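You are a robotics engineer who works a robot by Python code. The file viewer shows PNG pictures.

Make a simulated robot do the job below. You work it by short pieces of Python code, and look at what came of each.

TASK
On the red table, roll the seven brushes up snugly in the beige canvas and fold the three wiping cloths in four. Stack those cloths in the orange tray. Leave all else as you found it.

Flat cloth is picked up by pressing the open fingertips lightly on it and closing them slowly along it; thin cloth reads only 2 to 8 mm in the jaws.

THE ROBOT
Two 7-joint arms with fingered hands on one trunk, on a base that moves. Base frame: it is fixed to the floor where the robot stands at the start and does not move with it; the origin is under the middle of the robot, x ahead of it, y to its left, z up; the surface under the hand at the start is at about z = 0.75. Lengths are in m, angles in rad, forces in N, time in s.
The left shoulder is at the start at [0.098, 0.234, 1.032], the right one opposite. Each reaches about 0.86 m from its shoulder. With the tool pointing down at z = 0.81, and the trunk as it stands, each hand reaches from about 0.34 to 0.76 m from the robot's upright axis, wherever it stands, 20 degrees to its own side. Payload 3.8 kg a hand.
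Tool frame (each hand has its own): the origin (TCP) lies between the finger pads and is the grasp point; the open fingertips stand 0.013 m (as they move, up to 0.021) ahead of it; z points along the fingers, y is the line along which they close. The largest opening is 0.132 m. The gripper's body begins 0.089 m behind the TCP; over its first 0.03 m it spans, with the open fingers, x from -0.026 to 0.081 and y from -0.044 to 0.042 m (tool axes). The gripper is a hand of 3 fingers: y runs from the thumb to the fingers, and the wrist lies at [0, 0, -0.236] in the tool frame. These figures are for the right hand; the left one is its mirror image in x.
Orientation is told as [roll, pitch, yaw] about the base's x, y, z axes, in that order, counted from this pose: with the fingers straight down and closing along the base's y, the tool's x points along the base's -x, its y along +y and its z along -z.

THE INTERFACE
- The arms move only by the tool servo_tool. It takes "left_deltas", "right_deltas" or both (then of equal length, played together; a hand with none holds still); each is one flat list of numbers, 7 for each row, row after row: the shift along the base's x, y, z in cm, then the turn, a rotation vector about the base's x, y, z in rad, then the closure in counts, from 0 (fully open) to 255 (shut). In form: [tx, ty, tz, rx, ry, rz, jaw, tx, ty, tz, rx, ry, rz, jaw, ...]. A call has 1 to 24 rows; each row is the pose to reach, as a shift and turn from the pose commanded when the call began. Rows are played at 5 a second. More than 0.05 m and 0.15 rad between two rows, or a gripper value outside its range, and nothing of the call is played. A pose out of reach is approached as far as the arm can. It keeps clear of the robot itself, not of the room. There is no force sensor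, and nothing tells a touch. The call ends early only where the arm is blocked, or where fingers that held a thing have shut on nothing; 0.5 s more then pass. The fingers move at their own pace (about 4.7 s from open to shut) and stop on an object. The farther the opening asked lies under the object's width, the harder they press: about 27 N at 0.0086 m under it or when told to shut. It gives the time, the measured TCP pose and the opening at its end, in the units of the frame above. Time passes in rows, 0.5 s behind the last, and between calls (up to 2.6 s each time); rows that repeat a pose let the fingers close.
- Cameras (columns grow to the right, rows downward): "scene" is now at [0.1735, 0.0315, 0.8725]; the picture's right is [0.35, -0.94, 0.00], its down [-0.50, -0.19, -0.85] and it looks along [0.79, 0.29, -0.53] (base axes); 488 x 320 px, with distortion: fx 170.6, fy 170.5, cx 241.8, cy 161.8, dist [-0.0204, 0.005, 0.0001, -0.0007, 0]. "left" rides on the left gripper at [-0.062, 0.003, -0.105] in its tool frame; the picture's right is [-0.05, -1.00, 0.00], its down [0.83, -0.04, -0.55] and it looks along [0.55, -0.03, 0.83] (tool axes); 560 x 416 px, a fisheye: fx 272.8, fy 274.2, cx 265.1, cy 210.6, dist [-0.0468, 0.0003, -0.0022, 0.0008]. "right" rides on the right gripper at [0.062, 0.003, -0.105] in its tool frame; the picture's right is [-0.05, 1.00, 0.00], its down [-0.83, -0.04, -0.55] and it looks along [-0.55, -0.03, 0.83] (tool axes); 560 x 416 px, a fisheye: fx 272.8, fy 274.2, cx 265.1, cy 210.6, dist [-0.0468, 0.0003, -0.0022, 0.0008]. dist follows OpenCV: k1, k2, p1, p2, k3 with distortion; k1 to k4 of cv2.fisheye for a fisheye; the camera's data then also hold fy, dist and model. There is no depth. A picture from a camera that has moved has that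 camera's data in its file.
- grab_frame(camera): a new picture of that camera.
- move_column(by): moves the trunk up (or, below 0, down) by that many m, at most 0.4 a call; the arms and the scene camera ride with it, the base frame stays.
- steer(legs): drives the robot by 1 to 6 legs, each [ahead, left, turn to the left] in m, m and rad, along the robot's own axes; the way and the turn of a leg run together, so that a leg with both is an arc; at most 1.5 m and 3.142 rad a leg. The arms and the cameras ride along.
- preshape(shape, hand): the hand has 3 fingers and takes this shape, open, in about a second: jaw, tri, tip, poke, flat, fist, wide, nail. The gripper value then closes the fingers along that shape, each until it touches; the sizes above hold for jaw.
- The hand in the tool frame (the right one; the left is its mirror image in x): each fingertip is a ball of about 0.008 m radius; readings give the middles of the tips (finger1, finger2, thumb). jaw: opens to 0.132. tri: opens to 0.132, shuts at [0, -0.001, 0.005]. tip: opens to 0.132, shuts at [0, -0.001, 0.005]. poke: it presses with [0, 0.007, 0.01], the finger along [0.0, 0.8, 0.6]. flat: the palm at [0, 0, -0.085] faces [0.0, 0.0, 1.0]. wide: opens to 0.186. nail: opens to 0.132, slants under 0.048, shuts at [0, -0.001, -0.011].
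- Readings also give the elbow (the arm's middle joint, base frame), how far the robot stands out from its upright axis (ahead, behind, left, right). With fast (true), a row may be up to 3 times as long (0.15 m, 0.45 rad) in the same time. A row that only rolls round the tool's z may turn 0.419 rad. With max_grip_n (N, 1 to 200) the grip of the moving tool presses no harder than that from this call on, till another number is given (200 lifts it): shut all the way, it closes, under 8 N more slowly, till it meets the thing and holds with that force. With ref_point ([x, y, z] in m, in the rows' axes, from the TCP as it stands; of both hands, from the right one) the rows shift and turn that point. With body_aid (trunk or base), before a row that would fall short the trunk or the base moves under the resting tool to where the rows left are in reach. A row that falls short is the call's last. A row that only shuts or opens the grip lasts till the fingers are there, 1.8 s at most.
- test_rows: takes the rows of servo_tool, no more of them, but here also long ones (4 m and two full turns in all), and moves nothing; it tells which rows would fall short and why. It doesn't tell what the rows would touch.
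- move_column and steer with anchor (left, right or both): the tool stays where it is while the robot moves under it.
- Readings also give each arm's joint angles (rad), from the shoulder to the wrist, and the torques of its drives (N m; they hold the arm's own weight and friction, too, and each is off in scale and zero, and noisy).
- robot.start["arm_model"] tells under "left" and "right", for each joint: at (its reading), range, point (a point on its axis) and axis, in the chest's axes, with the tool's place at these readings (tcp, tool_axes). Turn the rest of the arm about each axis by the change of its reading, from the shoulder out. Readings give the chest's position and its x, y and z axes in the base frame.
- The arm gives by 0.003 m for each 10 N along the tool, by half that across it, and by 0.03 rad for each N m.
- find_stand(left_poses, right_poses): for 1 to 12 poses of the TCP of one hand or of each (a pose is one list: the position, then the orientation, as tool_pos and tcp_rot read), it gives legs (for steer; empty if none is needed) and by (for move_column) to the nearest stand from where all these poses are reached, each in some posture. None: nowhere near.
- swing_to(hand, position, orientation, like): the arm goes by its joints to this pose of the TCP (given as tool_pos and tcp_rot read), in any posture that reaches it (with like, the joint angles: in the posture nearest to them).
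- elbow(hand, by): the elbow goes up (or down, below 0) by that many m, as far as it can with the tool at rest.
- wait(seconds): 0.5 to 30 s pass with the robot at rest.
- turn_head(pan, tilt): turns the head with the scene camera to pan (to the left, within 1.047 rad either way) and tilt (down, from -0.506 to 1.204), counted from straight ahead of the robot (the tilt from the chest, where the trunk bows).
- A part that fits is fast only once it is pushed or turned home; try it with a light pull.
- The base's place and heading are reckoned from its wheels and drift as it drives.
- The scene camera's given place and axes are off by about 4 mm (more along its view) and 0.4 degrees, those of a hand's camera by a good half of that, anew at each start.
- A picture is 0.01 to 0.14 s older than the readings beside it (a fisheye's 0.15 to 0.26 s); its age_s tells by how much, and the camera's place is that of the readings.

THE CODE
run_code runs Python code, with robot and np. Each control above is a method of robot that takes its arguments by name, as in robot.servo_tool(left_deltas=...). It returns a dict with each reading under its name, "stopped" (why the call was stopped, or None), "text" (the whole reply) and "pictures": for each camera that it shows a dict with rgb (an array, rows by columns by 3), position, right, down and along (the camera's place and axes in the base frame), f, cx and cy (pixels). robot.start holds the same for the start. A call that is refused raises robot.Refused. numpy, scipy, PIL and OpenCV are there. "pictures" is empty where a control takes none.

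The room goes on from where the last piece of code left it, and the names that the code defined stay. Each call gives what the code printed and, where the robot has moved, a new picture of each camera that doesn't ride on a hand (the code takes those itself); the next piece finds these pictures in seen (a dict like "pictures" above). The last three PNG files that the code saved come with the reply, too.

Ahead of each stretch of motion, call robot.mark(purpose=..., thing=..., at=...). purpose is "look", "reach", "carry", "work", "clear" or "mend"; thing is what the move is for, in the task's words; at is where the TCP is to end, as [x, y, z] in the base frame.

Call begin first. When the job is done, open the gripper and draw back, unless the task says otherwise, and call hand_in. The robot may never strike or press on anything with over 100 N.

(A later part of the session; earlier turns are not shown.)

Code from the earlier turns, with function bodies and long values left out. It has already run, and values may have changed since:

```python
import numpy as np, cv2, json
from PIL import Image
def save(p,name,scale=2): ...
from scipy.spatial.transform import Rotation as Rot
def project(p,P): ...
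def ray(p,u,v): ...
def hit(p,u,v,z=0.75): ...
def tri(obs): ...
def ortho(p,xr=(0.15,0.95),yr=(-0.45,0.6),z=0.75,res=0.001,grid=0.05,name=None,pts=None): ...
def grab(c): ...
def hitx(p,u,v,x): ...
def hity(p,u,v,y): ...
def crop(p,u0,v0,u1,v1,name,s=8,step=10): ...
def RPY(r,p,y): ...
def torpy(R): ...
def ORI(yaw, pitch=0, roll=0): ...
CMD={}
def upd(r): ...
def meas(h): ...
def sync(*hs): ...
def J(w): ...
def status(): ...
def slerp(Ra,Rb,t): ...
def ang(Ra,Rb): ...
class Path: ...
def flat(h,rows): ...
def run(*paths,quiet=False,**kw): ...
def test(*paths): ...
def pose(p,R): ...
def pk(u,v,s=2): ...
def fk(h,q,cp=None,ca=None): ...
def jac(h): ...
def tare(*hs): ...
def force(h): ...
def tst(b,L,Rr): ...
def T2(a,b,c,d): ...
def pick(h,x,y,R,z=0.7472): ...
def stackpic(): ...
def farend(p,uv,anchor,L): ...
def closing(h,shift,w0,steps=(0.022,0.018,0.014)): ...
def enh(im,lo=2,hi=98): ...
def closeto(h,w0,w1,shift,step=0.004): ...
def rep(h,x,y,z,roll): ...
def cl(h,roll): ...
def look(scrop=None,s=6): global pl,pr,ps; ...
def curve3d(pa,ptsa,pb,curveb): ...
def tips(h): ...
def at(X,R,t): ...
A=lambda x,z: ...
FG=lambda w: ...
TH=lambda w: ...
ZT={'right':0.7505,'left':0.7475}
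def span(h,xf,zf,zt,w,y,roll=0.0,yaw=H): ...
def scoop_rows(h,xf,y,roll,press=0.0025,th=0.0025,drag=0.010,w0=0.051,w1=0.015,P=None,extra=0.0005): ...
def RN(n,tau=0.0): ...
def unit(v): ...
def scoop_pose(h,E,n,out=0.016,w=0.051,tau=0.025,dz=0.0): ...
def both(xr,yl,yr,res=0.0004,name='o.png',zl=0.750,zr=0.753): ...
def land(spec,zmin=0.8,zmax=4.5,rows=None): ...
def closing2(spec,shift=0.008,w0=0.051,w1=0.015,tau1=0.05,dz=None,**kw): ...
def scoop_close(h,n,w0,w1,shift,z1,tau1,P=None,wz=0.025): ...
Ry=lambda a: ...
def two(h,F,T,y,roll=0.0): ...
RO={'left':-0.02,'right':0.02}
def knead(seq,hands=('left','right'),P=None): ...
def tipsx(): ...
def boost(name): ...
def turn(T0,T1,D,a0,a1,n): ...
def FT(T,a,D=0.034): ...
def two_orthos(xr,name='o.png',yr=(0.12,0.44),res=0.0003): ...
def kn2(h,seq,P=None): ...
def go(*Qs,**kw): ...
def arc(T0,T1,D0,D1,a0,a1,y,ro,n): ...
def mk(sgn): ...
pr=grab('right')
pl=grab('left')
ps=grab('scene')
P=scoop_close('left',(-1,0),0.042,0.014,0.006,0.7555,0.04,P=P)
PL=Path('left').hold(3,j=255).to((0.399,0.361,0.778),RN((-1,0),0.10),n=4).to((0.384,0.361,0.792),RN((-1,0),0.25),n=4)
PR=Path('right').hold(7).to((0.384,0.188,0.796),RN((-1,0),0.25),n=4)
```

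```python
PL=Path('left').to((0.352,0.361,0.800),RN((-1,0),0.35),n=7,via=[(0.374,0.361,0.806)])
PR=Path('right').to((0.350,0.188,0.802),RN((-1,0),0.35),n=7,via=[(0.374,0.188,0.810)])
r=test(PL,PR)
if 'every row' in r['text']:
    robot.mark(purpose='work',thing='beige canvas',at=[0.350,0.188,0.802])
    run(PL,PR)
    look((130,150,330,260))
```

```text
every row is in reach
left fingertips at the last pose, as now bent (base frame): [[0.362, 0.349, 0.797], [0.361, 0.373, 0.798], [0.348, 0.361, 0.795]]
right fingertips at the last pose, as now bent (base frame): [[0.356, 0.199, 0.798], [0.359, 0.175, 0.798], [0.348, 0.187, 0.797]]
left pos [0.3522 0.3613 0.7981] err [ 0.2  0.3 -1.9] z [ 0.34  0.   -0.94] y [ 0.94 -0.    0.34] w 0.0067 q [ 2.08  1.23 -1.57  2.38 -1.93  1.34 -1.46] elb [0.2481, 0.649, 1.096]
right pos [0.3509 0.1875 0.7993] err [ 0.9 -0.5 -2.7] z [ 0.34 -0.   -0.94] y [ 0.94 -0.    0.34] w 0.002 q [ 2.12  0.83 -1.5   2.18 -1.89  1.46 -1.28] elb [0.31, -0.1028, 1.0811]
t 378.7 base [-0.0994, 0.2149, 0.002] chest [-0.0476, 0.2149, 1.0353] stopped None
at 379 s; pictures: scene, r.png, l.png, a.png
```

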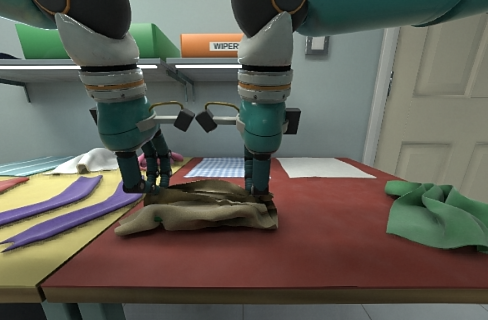

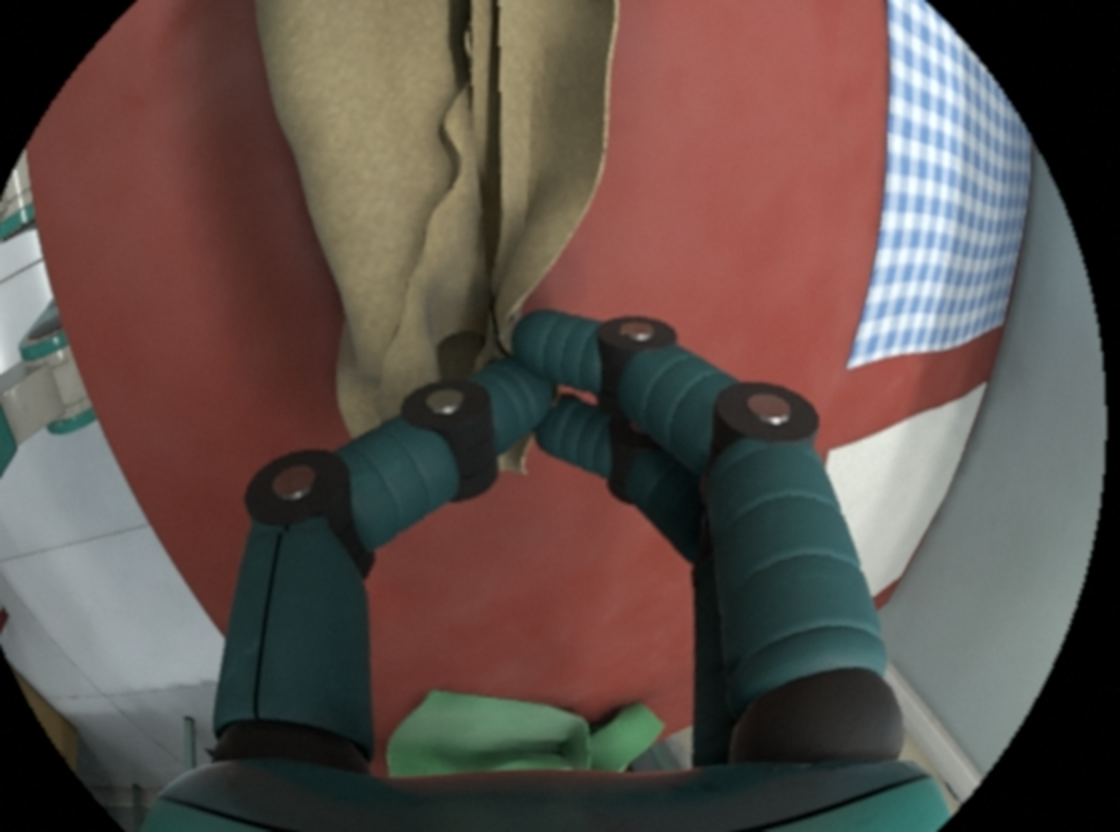

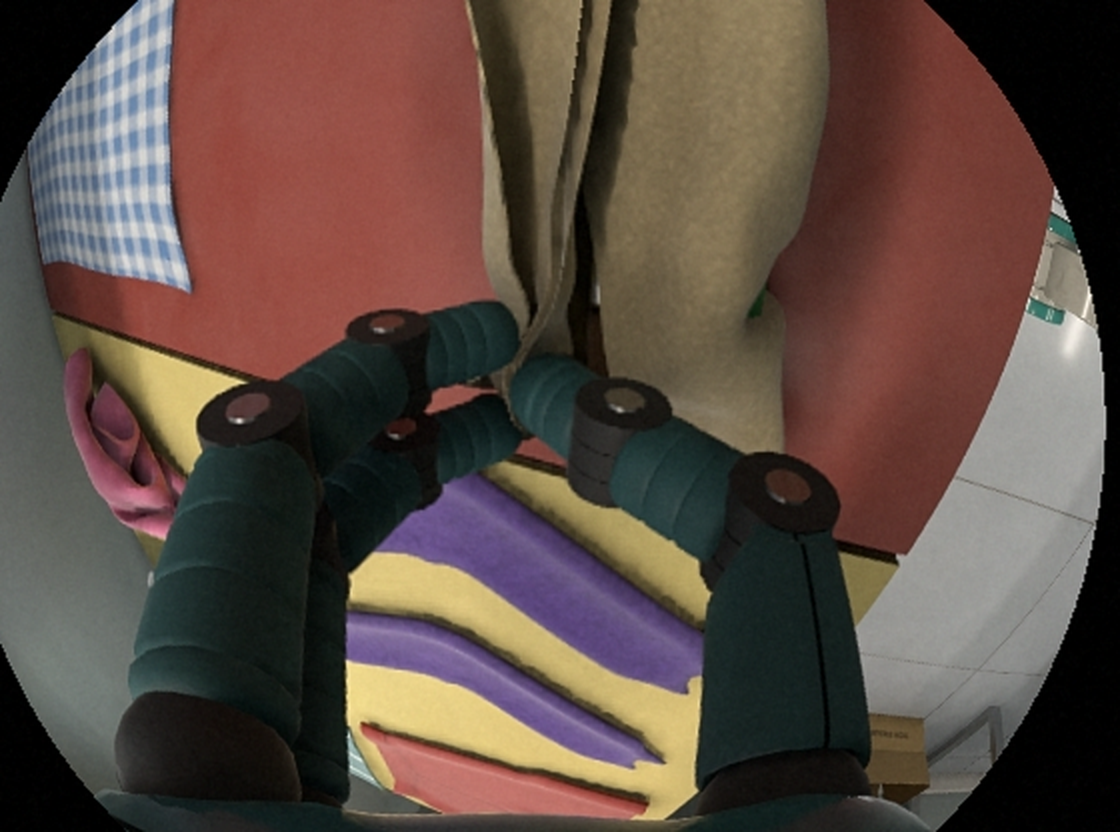

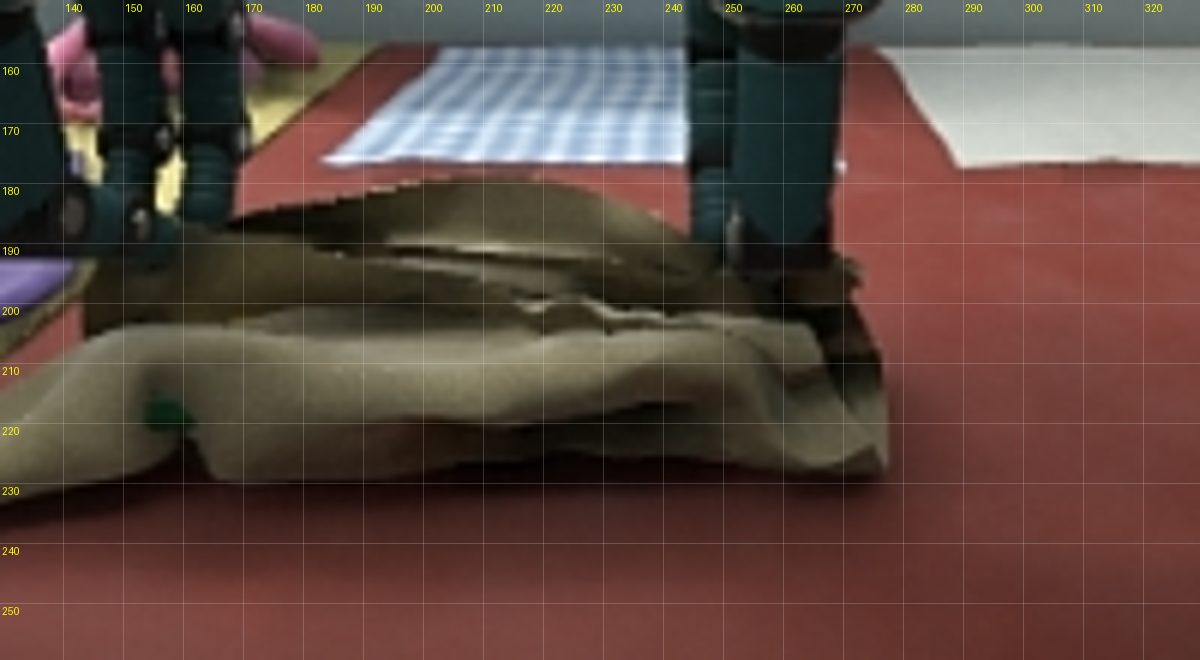

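```python
print('green',tri([(ps,157,218.5),(pl,378,153)]))
for u,v in [(160,204),(190,206),(215,205),(240,204),(210,179),(200,229),(230,226),(230,217)]:
    print((u,v),[ (x,hitx(ps,u,v,x)[1:].round(3).tolist()) for x in (0.31,0.33,0.35,0.37)])
for u,v in [(300,170),(298,110),(315,20),(413,50),(385,130),(235,10),(242,100)]:
    print('L',(u,v),[ (z,hit(pl,u,v,z)[:2].round(3).tolist()) for z in (0.76,0.775,0.79)])
for u,v in [(130,10),(165,140),(225,70),(305,40),(245,60)]:
    print('R',(u,v),[ (z,hit(pr,u,v,z)[:2].round(3).tolist()) for z in (0.763,0.778,0.793)])
```

```text
green (array([0.30627207, 0.3393321 , 0.76997821]), [0.0006071818941938938, 0.000607181894193934])
(160, 204) [(0.31, [0.333, 0.791]), (0.33, [0.344, 0.781]), (0.35, [0.355, 0.77]), (0.37, [0.365, 0.759])]
(190, 206) [(0.31, [0.29, 0.788]), (0.33, [0.297, 0.777]), (0.35, [0.304, 0.766]), (0.37, [0.31, 0.755])]
(215, 205) [(0.31, [0.254, 0.79]), (0.33, [0.257, 0.779]), (0.35, [0.261, 0.768]), (0.37, [0.264, 0.757])]
(240, 204) [(0.31, [0.218, 0.792]), (0.33, [0.218, 0.781]), (0.35, [0.218, 0.77]), (0.37, [0.218, 0.759])]
(210, 179) [(0.31, [0.259, 0.83]), (0.33, [0.263, 0.822]), (0.35, [0.267, 0.815]), (0.37, [0.271, 0.808])]
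(200, 229) [(0.31, [0.278, 0.75]), (0.33, [0.284, 0.735]), (0.35, [0.289, 0.721]), (0.37, [0.295, 0.706])]
(230, 226) [(0.31, [0.233, 0.755]), (0.33, [0.234, 0.741]), (0.35, [0.236, 0.727]), (0.37, [0.237, 0.713])]
(230, 217) [(0.31, [0.232, 0.77]), (0.33, [0.234, 0.758]), (0.35, [0.236, 0.745]), (0.37, [0.237, 0.732])]
L (300, 170) [(0.76, [0.345, 0.363]), (0.775, [0.343, 0.356]), (0.79, [0.34, 0.349])]
L (298, 110) [(0.76, [0.35, 0.329]), (0.775, [0.347, 0.326]), (0.79, [0.343, 0.322])]
L (315, 20) [(0.76, [0.345, 0.279]), (0.775, [0.342, 0.282]), (0.79, [0.339, 0.284])]
L (413, 50) [(0.76, [0.296, 0.285]), (0.775, [0.298, 0.287]), (0.79, [0.301, 0.288])]
L (385, 130) [(0.76, [0.304, 0.33]), (0.775, [0.306, 0.327]), (0.79, [0.307, 0.323])]
L (235, 10) [(0.76, [0.388, 0.274]), (0.775, [0.381, 0.277]), (0.79, [0.373, 0.28])]
L (242, 100) [(0.76, [0.382, 0.327]), (0.775, [0.375, 0.324]), (0.79, [0.368, 0.321])]
R (130, 10) [(0.763, [0.303, 0.282]), (0.778, [0.305, 0.278]), (0.793, [0.306, 0.275])]
R (165, 140) [(0.763, [0.312, 0.21]), (0.778, [0.313, 0.214]), (0.793, [0.313, 0.219])]
R (225, 70) [(0.763, [0.347, 0.241]), (0.778, [0.344, 0.242]), (0.793, [0.341, 0.243])]
R (305, 40) [(0.763, [0.392, 0.255]), (0.778, [0.384, 0.255]), (0.793, [0.376, 0.254])]
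R (245, 60) [(0.763, [0.358, 0.245]), (0.778, [0.353, 0.245]), (0.793, [0.349, 0.246])]
at 379 s; pictures: none, as the robot has not moved
```

```python
def fpose(h,Fx,Fh,y,w,tau):
    R=RN((-1,0),tau); return at([Fx,y,ZT[h]+Fh],R,FG(w)),R
Y2={'left':0.361,'right':0.188}
Ps=[]
for h in ('left','right'):
    P=Path(h); hh={'left':0.041,'right':0.039}[h]
    P.to(*fpose(h,0.349,hh,Y2[h],0.005,0.25),n=4)
    N=9
    for i in range(1,N+1):
        f=i/N; w=0.005+0.050*f
        P.to(*fpose(h,0.349-0.006*f,hh,Y2[h],w,0.25-0.30*min(1,f*1.5)),J(w),n=1)
    Ps.append(P)
r=test(*Ps)
if 'every row' in r['text']:
    robot.mark(purpose='work',thing='beige canvas',at=list(Ps[1].p))
    run(*Ps); tipsx()
    look((110,150,310,260))
```

```text
every row is in reach
left fingertips at the last pose, as now bent (base frame): [[0.317, 0.349, 0.79], [0.316, 0.373, 0.791], [0.303, 0.361, 0.793]]
right fingertips at the last pose, as now bent (base frame): [[0.313, 0.199, 0.791], [0.316, 0.175, 0.79], [0.305, 0.187, 0.793]]
left pos [0.3077 0.3616 0.794 ] err [-0.1  0.6 -1.8] z [-0.05  0.   -1.  ] y [ 1.   -0.   -0.05] w 0.0536 q [ 2.08  1.22 -1.53  2.21 -1.46  1.35 -1.72] elb [0.251, 0.644, 1.0951]
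right pos [0.3091 0.1877 0.7936] err [ 1.3 -0.3 -3.2] z [-0.05  0.   -1.  ] y [ 1.   -0.   -0.05] w 0.0536 q [ 2.08  0.84 -1.43  2.02 -1.48  1.43 -1.51] elb [0.31, -0.1089, 1.0691]
t 381.7 base [-0.0994, 0.2149, 0.002] chest [-0.0479, 0.2149, 1.0347] stopped None
left F 0.3427 0.0393 T 0.2711 0.0439
right F 0.344 0.0365 T 0.2727 0.0413
at 382 s; pictures: scene, r.png, l.png, a.png
```

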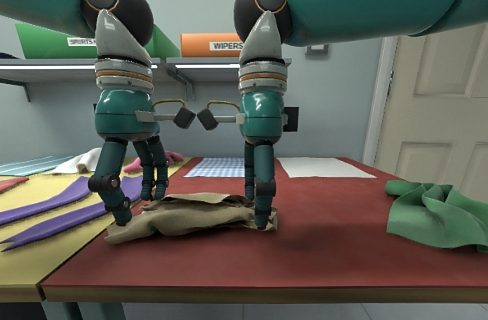

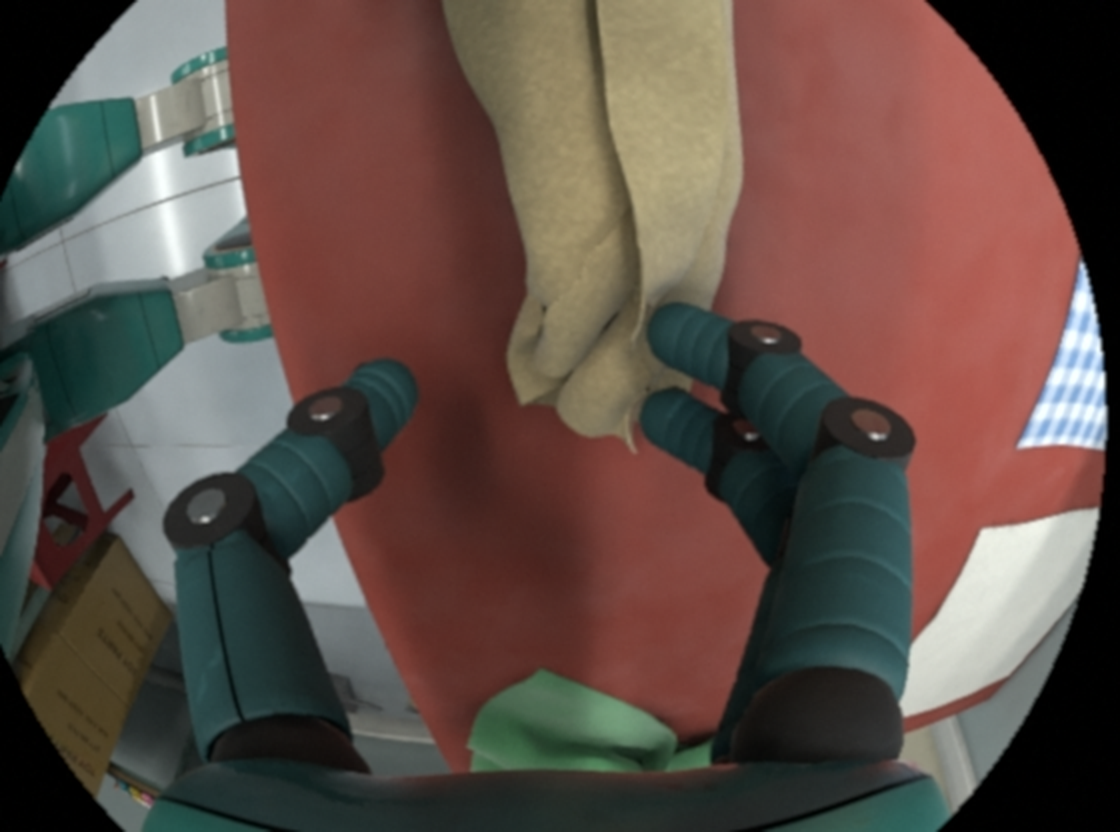

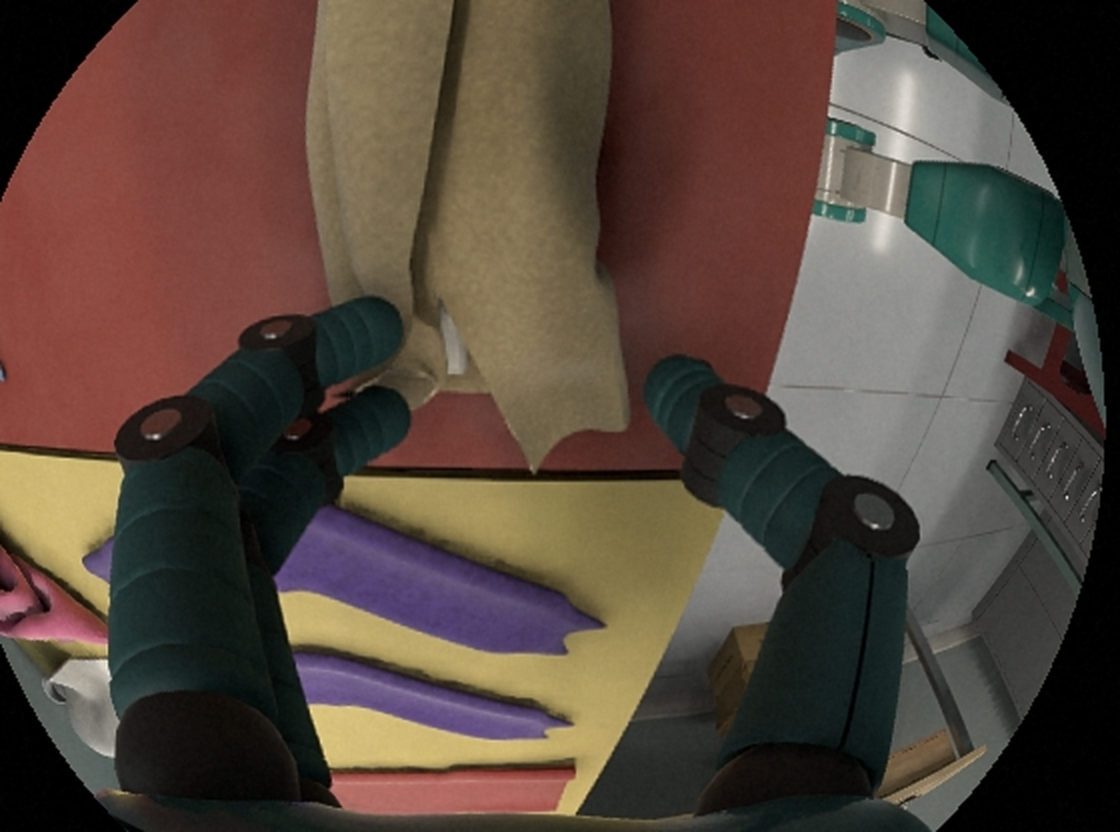

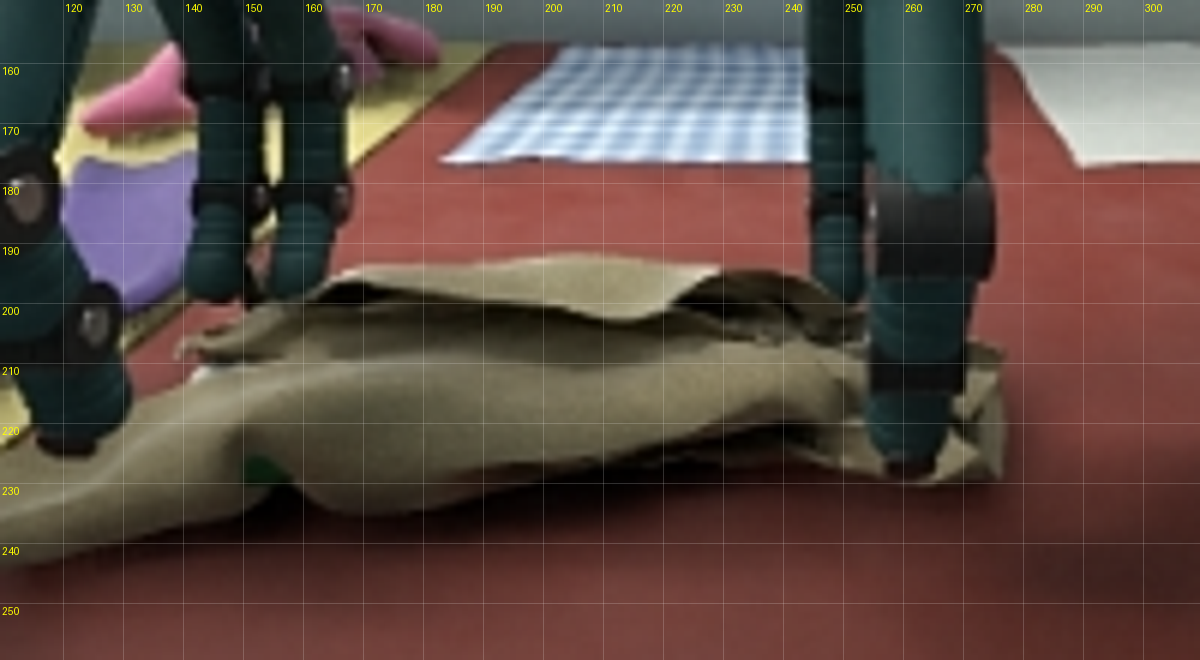

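```python
crop(pl,130,0,340,250,'b.png',s=5)
crop(pr,200,0,400,250,'c.png',s=5)
ortho(pl,xr=(0.26,0.40),yr=(0.27,0.42),z=0.775,res=0.0003,grid=0.02,name='/tmp/_2.png',pts=list(tips('left')))
ortho(pr,xr=(0.26,0.40),yr=(0.13,0.28),z=0.778,res=0.0003,grid=0.02,name='/tmp/_1.png',pts=list(tips('right')))
a=Image.open('/tmp/_2.png');b=Image.open('/tmp/_1.png')
I=Image.new('RGB',(a.width+b.width+10,a.height)); I.paste(a,(0,0)); I.paste(b,(a.width+10,0)); I.save('o.png')
Image.open('b.png').save('b.png'); Image.open('c.png').save('c.png')
```

```text
at 382 s; pictures: o.png, b.png, c.png
```

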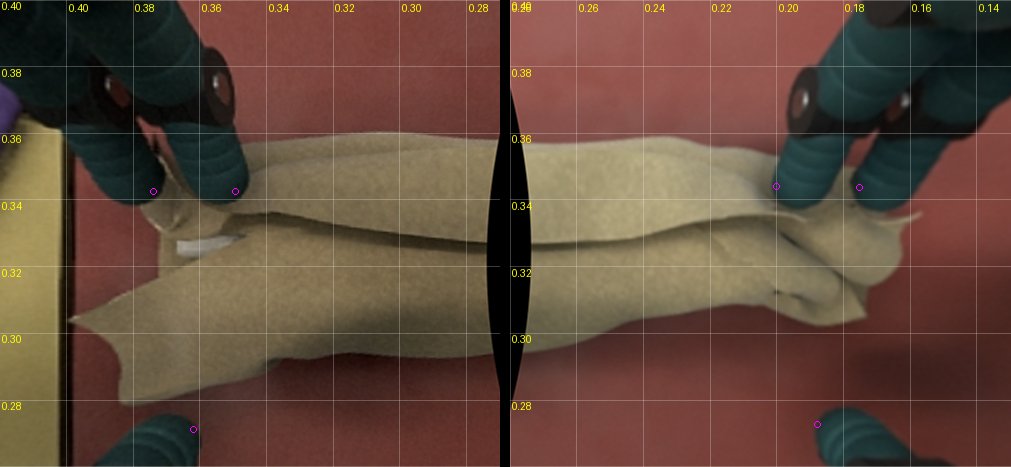

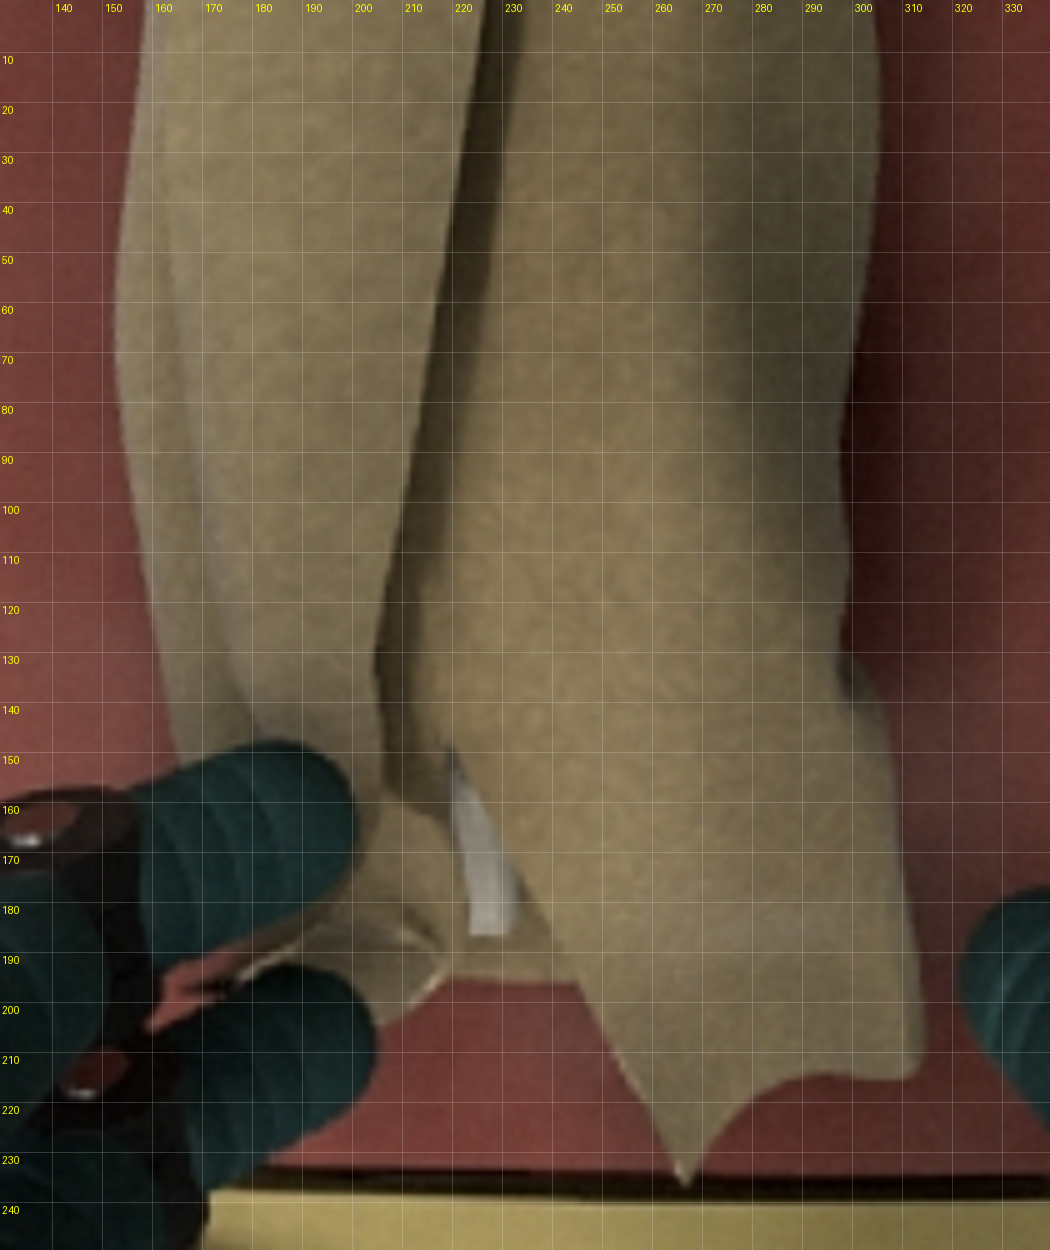

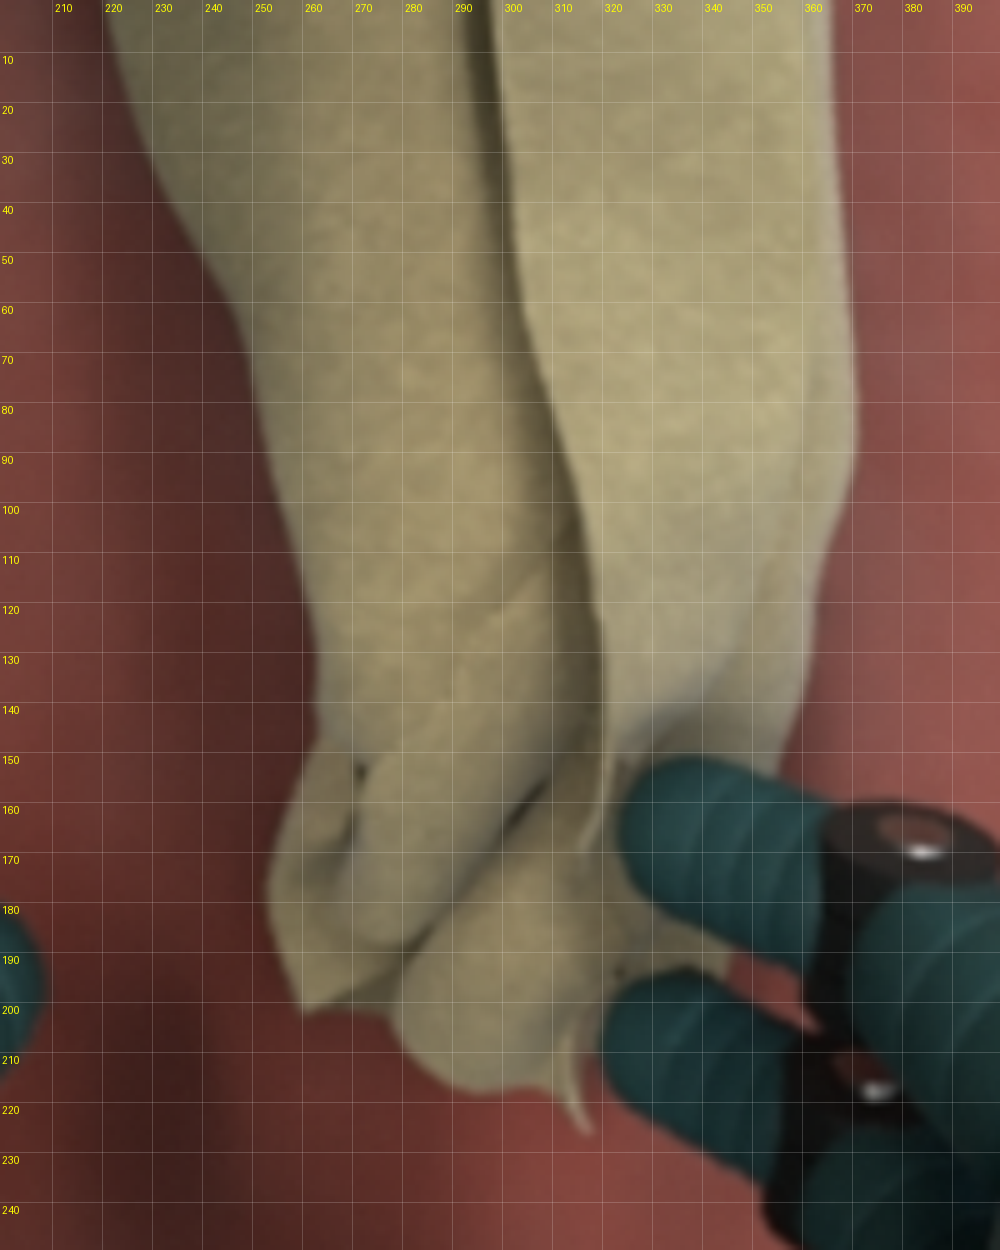

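```python
Ps=[]
for h in ('left','right'):
    hh={'left':0.0335,'right':0.0325}[h]; y={'left':0.359,'right':0.190}[h]
    P=Path(h).to(*fpose(h,0.339,hh+0.001,y,0.055,-0.08),n=2).to(*fpose(h,0.318,hh,y,0.055,-0.12),n=6)
    Ps.append(P)
robot.mark(purpose='work',thing='beige canvas',at=list(Ps[1].p))
run(*Ps); tipsx()
look((110,150,310,260))
```

```text
left pos [0.2839 0.3588 0.7891] err [ 0.5 -0.2 -1.6] z [-0.12  0.   -0.99] y [ 0.99 -0.   -0.12] w 0.0542 q [ 2.08  1.21 -1.55  2.23 -1.41  1.34 -1.7 ] elb [0.252, 0.643, 1.094]
right pos [0.2843 0.1896 0.7898] err [ 0.9 -0.4 -2.9] z [-0.12  0.   -0.99] y [ 0.99 -0.   -0.12] w 0.0542 q [ 2.06  0.83 -1.42  2.04 -1.43  1.43 -1.49] elb [0.3099, -0.108, 1.062]
t 383.8 base [-0.0994, 0.2149, 0.002] chest [-0.0479, 0.2148, 1.0348] stopped None
left F 0.3188 0.032 T 0.2472 0.0414
right F 0.3188 0.03 T 0.2478 0.0401
at 384 s; pictures: scene, r.png, l.png, a.png
```

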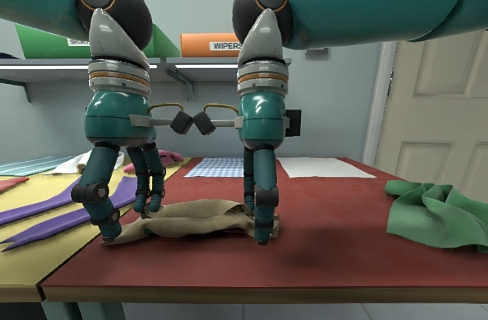

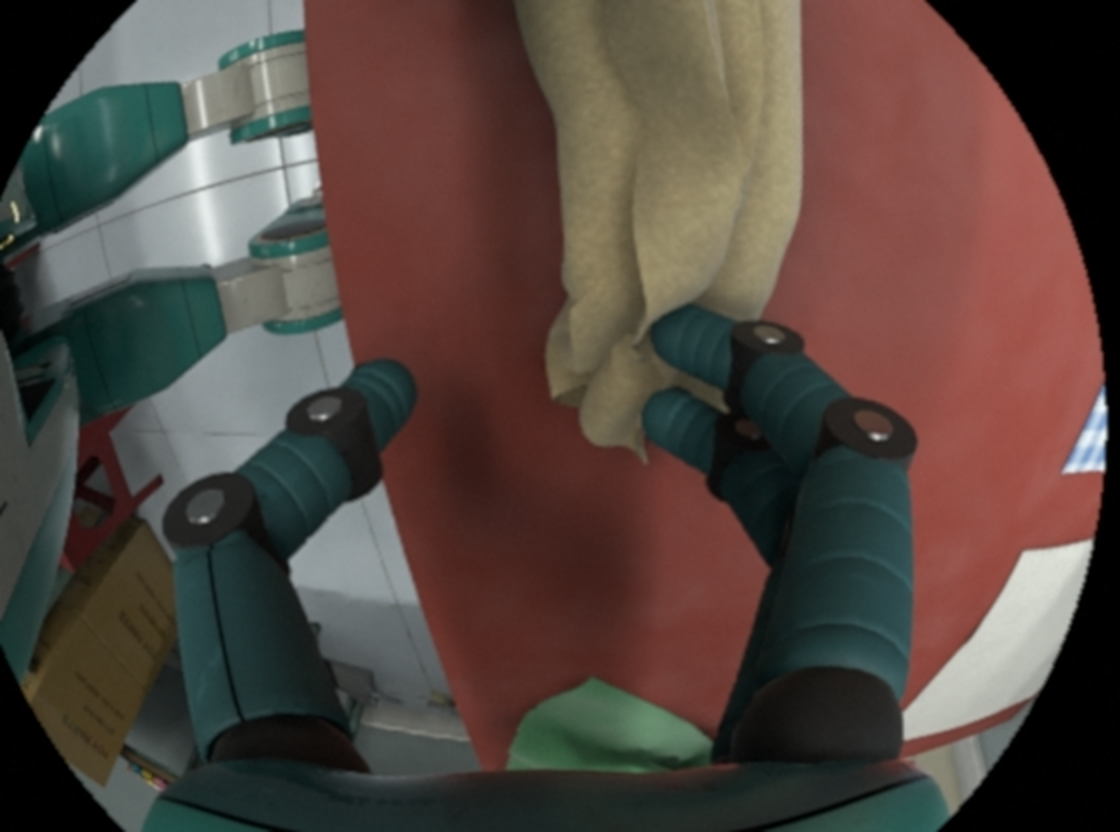

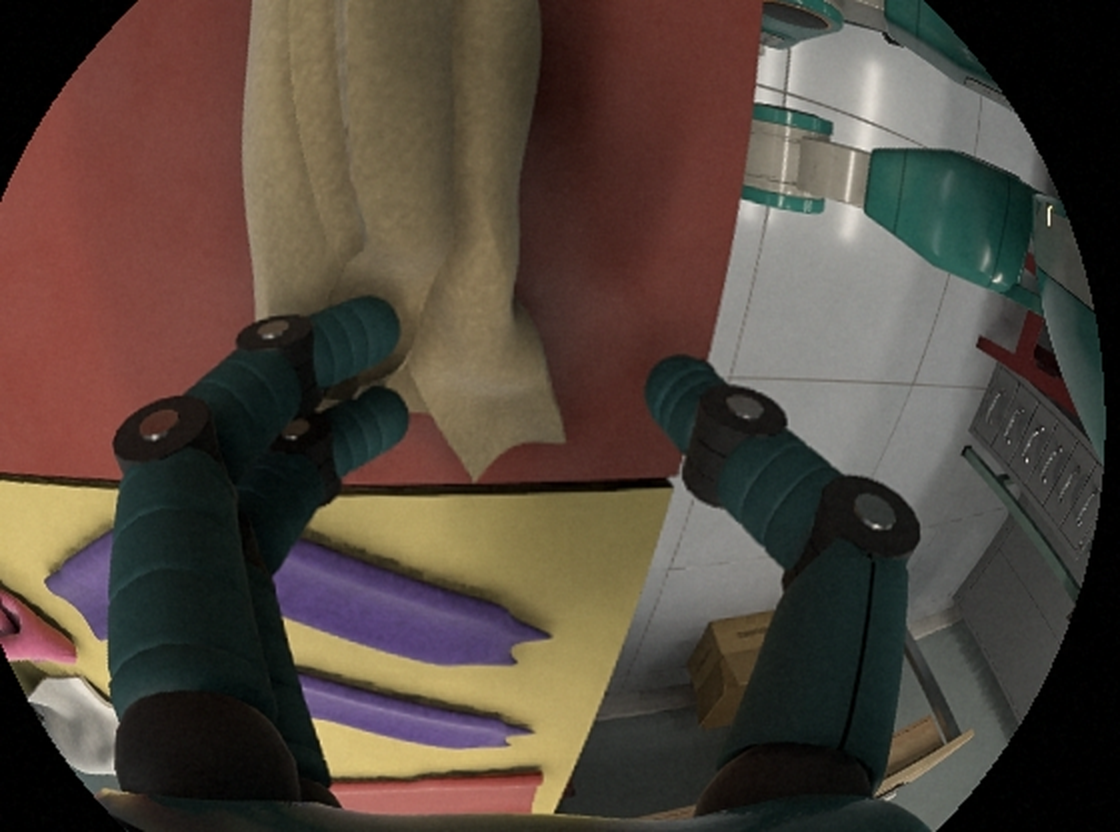

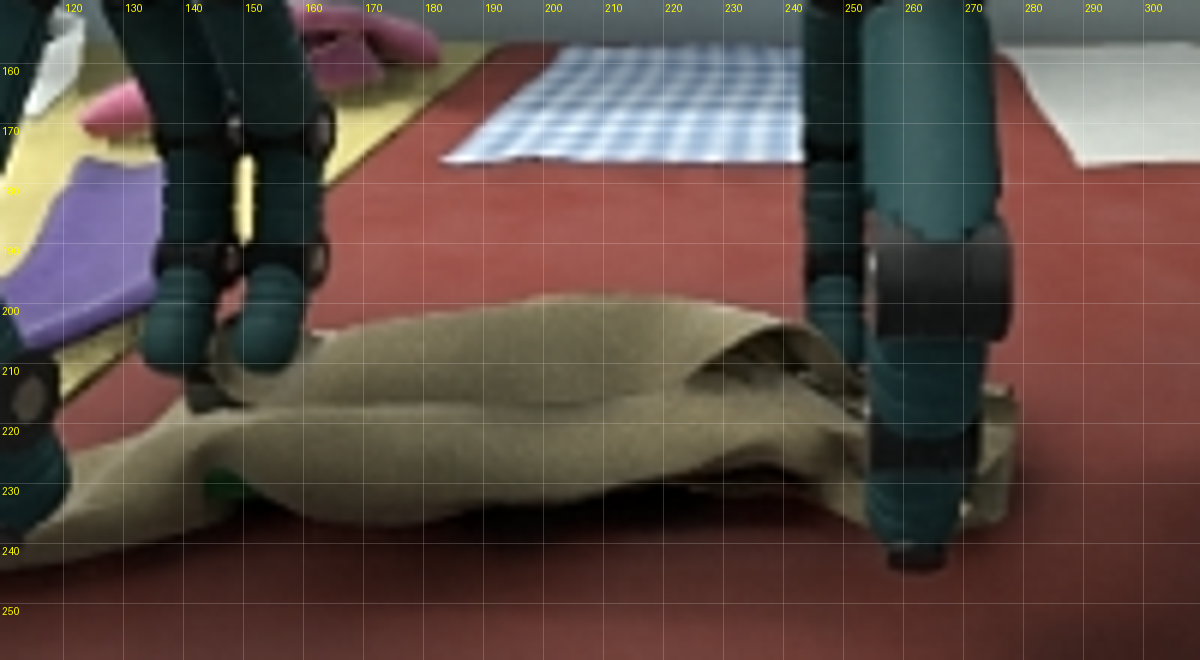

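```python
def two2(h,F,T,y,roll=0.0):
    """yaw -H: fingers ahead at F=(x,h), thumb behind at T"""
    d=np.array([F[0]-T[0],F[1]-T[1]]); D=np.linalg.norm(d); w=max(np.sqrt(max(D*D-0.0015**2,0))-0.017,0)
    a0=np.arctan2(0.0015,w+0.017); tau=np.arctan2(d[1]/np.cos(roll),d[0])+a0
    R=Rot.from_rotvec([roll,0,0]).as_matrix()@RN((-1,0),tau)
    p=at([F[0],y,ZT[h]+F[1]],R,FG(w)); t=p+R@TH(w); p[1]-=(t[1]-y)/2
    return p,R,J(w)
ST={}
def st_of(h,ro):
    p,R,j=CMD[h]; w=0.132*(1-j/255); f=p+R@FG(w); t=p+R@TH(w)
    return np.array([f[0],f[2]-ZT[h],t[0],t[2]-ZT[h],(f[1]+t[1])/2,ro])
def kn3(h,seq):
    Q=Path(h); s0=st_of(h,RO[h])
    for F,T,y,ro,n in seq:
        s1=np.array([*F,*T,y,ro],float)
        for i in range(1,n+1):
            s=s0+(s1-s0)*i/n
            Q.to(*two2(h,s[0:2],s[2:4],s[4],s[5]),n=1)
        s0=s1
    Q.end=(s0[4],s0[5]); return Q
RO={'left':0.0,'right':0.0}
QL=kn3('left',[((0.322,0.052),(0.248,0.056),0.361,-0.10,2),((0.372,0.054),(0.272,0.056),0.329,-0.38,6),((0.374,0.019),(0.272,0.019),0.328,-0.38,3)])
QR=kn3('right',[((0.322,0.052),(0.248,0.056),0.188,0.10,2),((0.372,0.054),(0.272,0.056),0.235,0.38,6),((0.374,0.019),(0.272,0.019),0.236,0.38,3)])
r=test(QL,QR)
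if 'every row' in r['text']:
    robot.mark(purpose='reach',thing='beige canvas with the seven brushes',at=list(QR.p))
    go(QL,QR); status()
    look((110,150,310,260))
```

```text
every row is in reach
left fingertips at the last pose, as now bent (base frame): [[0.36, 0.317, 0.769], [0.359, 0.339, 0.761], [0.288, 0.328, 0.765]]
right fingertips at the last pose, as now bent (base frame): [[0.36, 0.246, 0.771], [0.359, 0.224, 0.763], [0.288, 0.235, 0.767]]
left F 0.3734 0.0176 T 0.2723 0.0168
right F 0.3754 0.0171 T 0.2735 0.0168
left pos [0.3236 0.3301 0.7689] err [ 0.2  0.3 -2. ] z [ 0.01 -0.37 -0.93] y [1.   0.01 0.01] w 0.0839 q [ 1.9   1.36 -1.5   2.23 -1.52  0.93 -1.88] elb [0.2171, 0.6868, 1.069]
right pos [0.325  0.2339 0.7713] err [ 1.6 -0.3 -2.6] z [ 0.01  0.37 -0.93] y [ 1.   -0.01  0.01] w 0.0839 q [ 1.88  0.92 -1.36  2.08 -1.69  1.09 -1.55] elb [0.2951, -0.15, 1.0241]
t 386.5 base [-0.0994, 0.2149, 0.002] chest [-0.048, 0.2149, 1.0359] stopped None
at 387 s; pictures: scene, r.png, l.png, a.png
```

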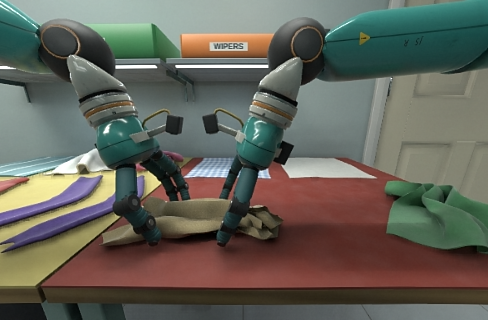

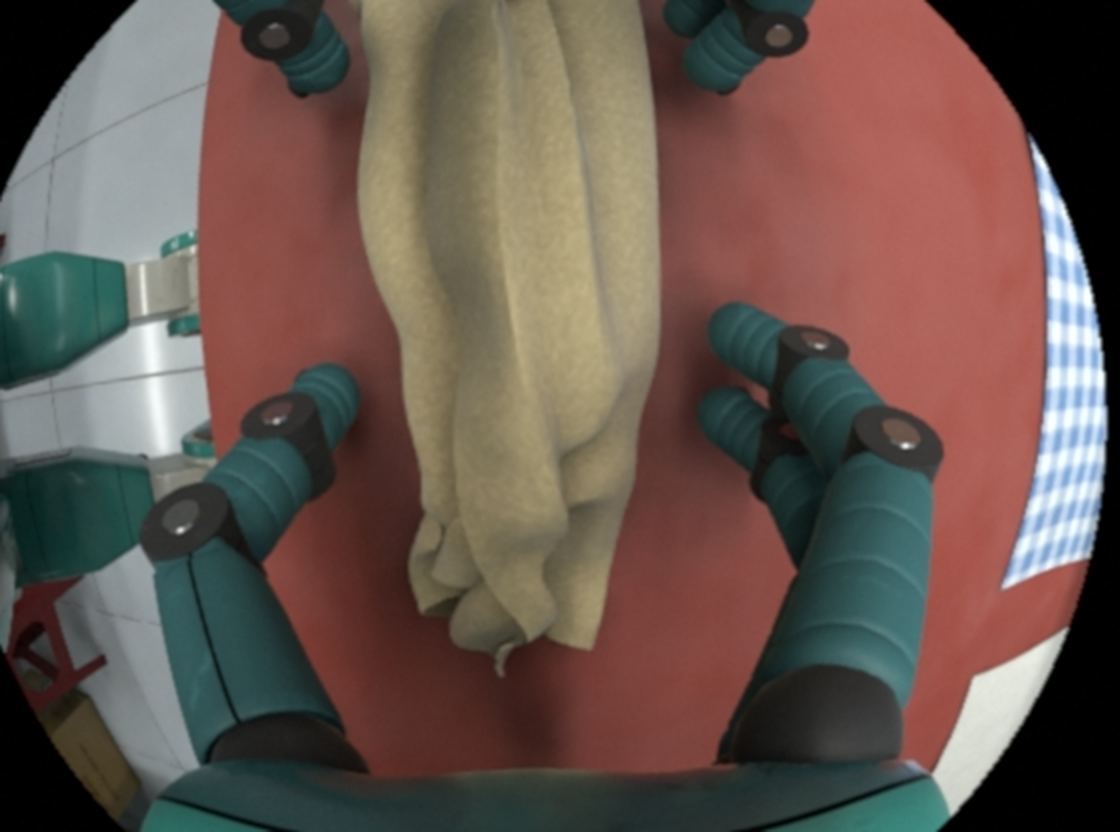

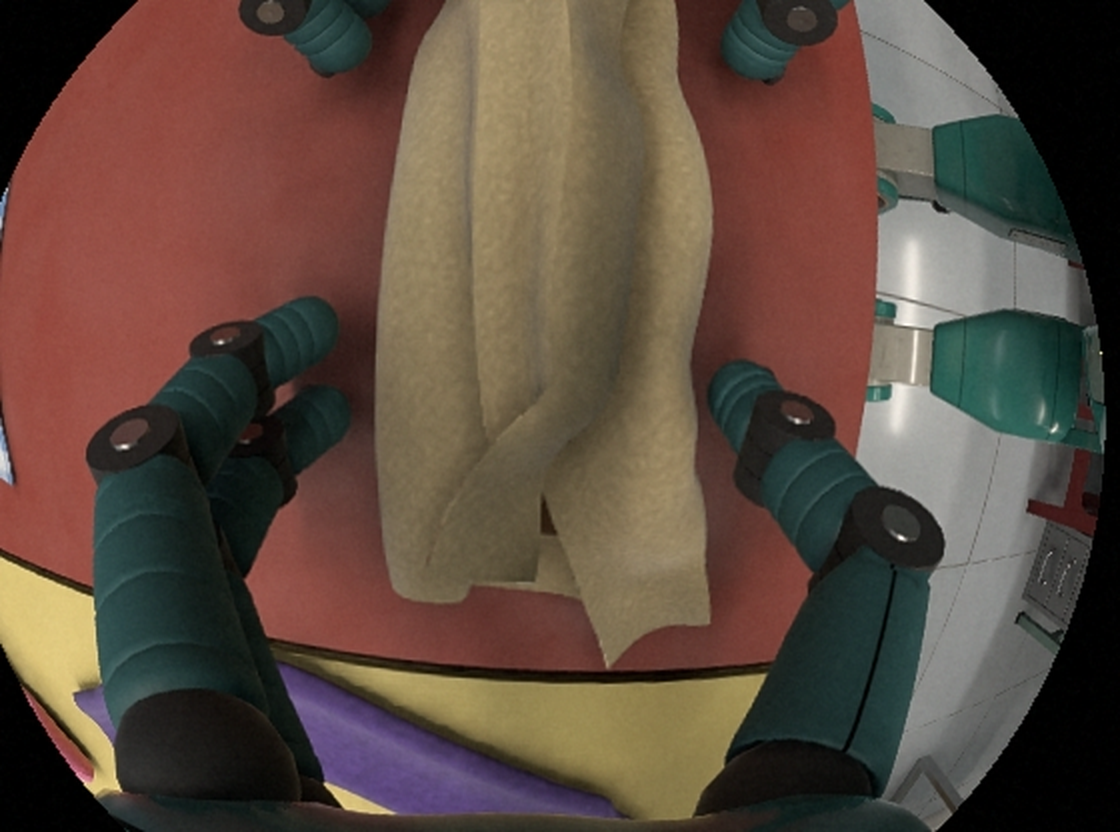

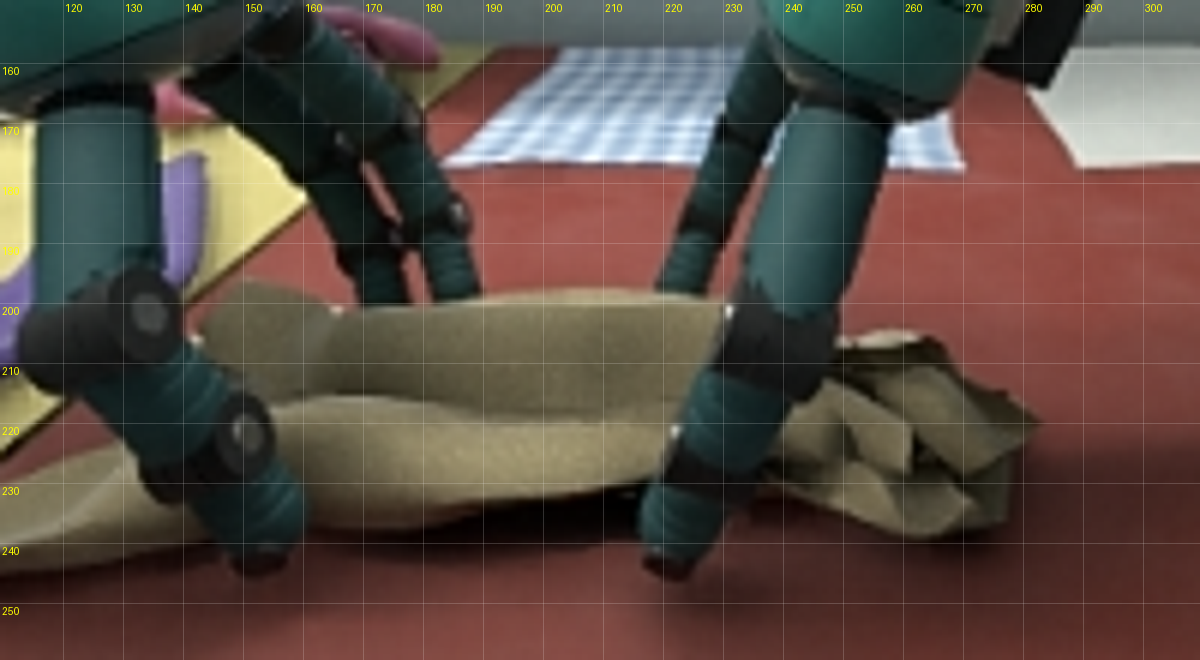

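```python
QL=kn3('left',[((0.368,0.019),(0.298,0.0175),0.328,-0.38,7)])
QR=kn3('right',[((0.366,0.019),(0.300,0.0175),0.236,0.38,7)])
robot.mark(purpose='work',thing='beige canvas with the seven brushes',at=list(QR.p))
go(QL,QR,max_grip_n=8); status()
look((110,150,310,260))
```

```text
left F 0.3653 0.0175 T 0.2993 0.0157
right F 0.3666 0.0165 T 0.2997 0.0146
left pos [0.3333 0.3299 0.7687] err [ 0.   0.1 -1.5] z [ 0.04 -0.37 -0.93] y [1.   0.01 0.04] w 0.0497 q [ 1.89  1.35 -1.5   2.22 -1.55  0.92 -1.87] elb [0.218, 0.6861, 1.0677]
right pos [0.3342 0.2338 0.7703] err [ 0.9 -0.4 -2.9] z [ 0.04  0.37 -0.93] y [ 1.   -0.02  0.04] w 0.0493 q [ 1.88  0.92 -1.36  2.07 -1.72  1.09 -1.54] elb [0.2961, -0.1499, 1.024]
t 388.4 base [-0.0994, 0.2149, 0.002] chest [-0.0481, 0.2149, 1.0359] stopped None
at 389 s; pictures: scene, r.png, l.png, a.png
```

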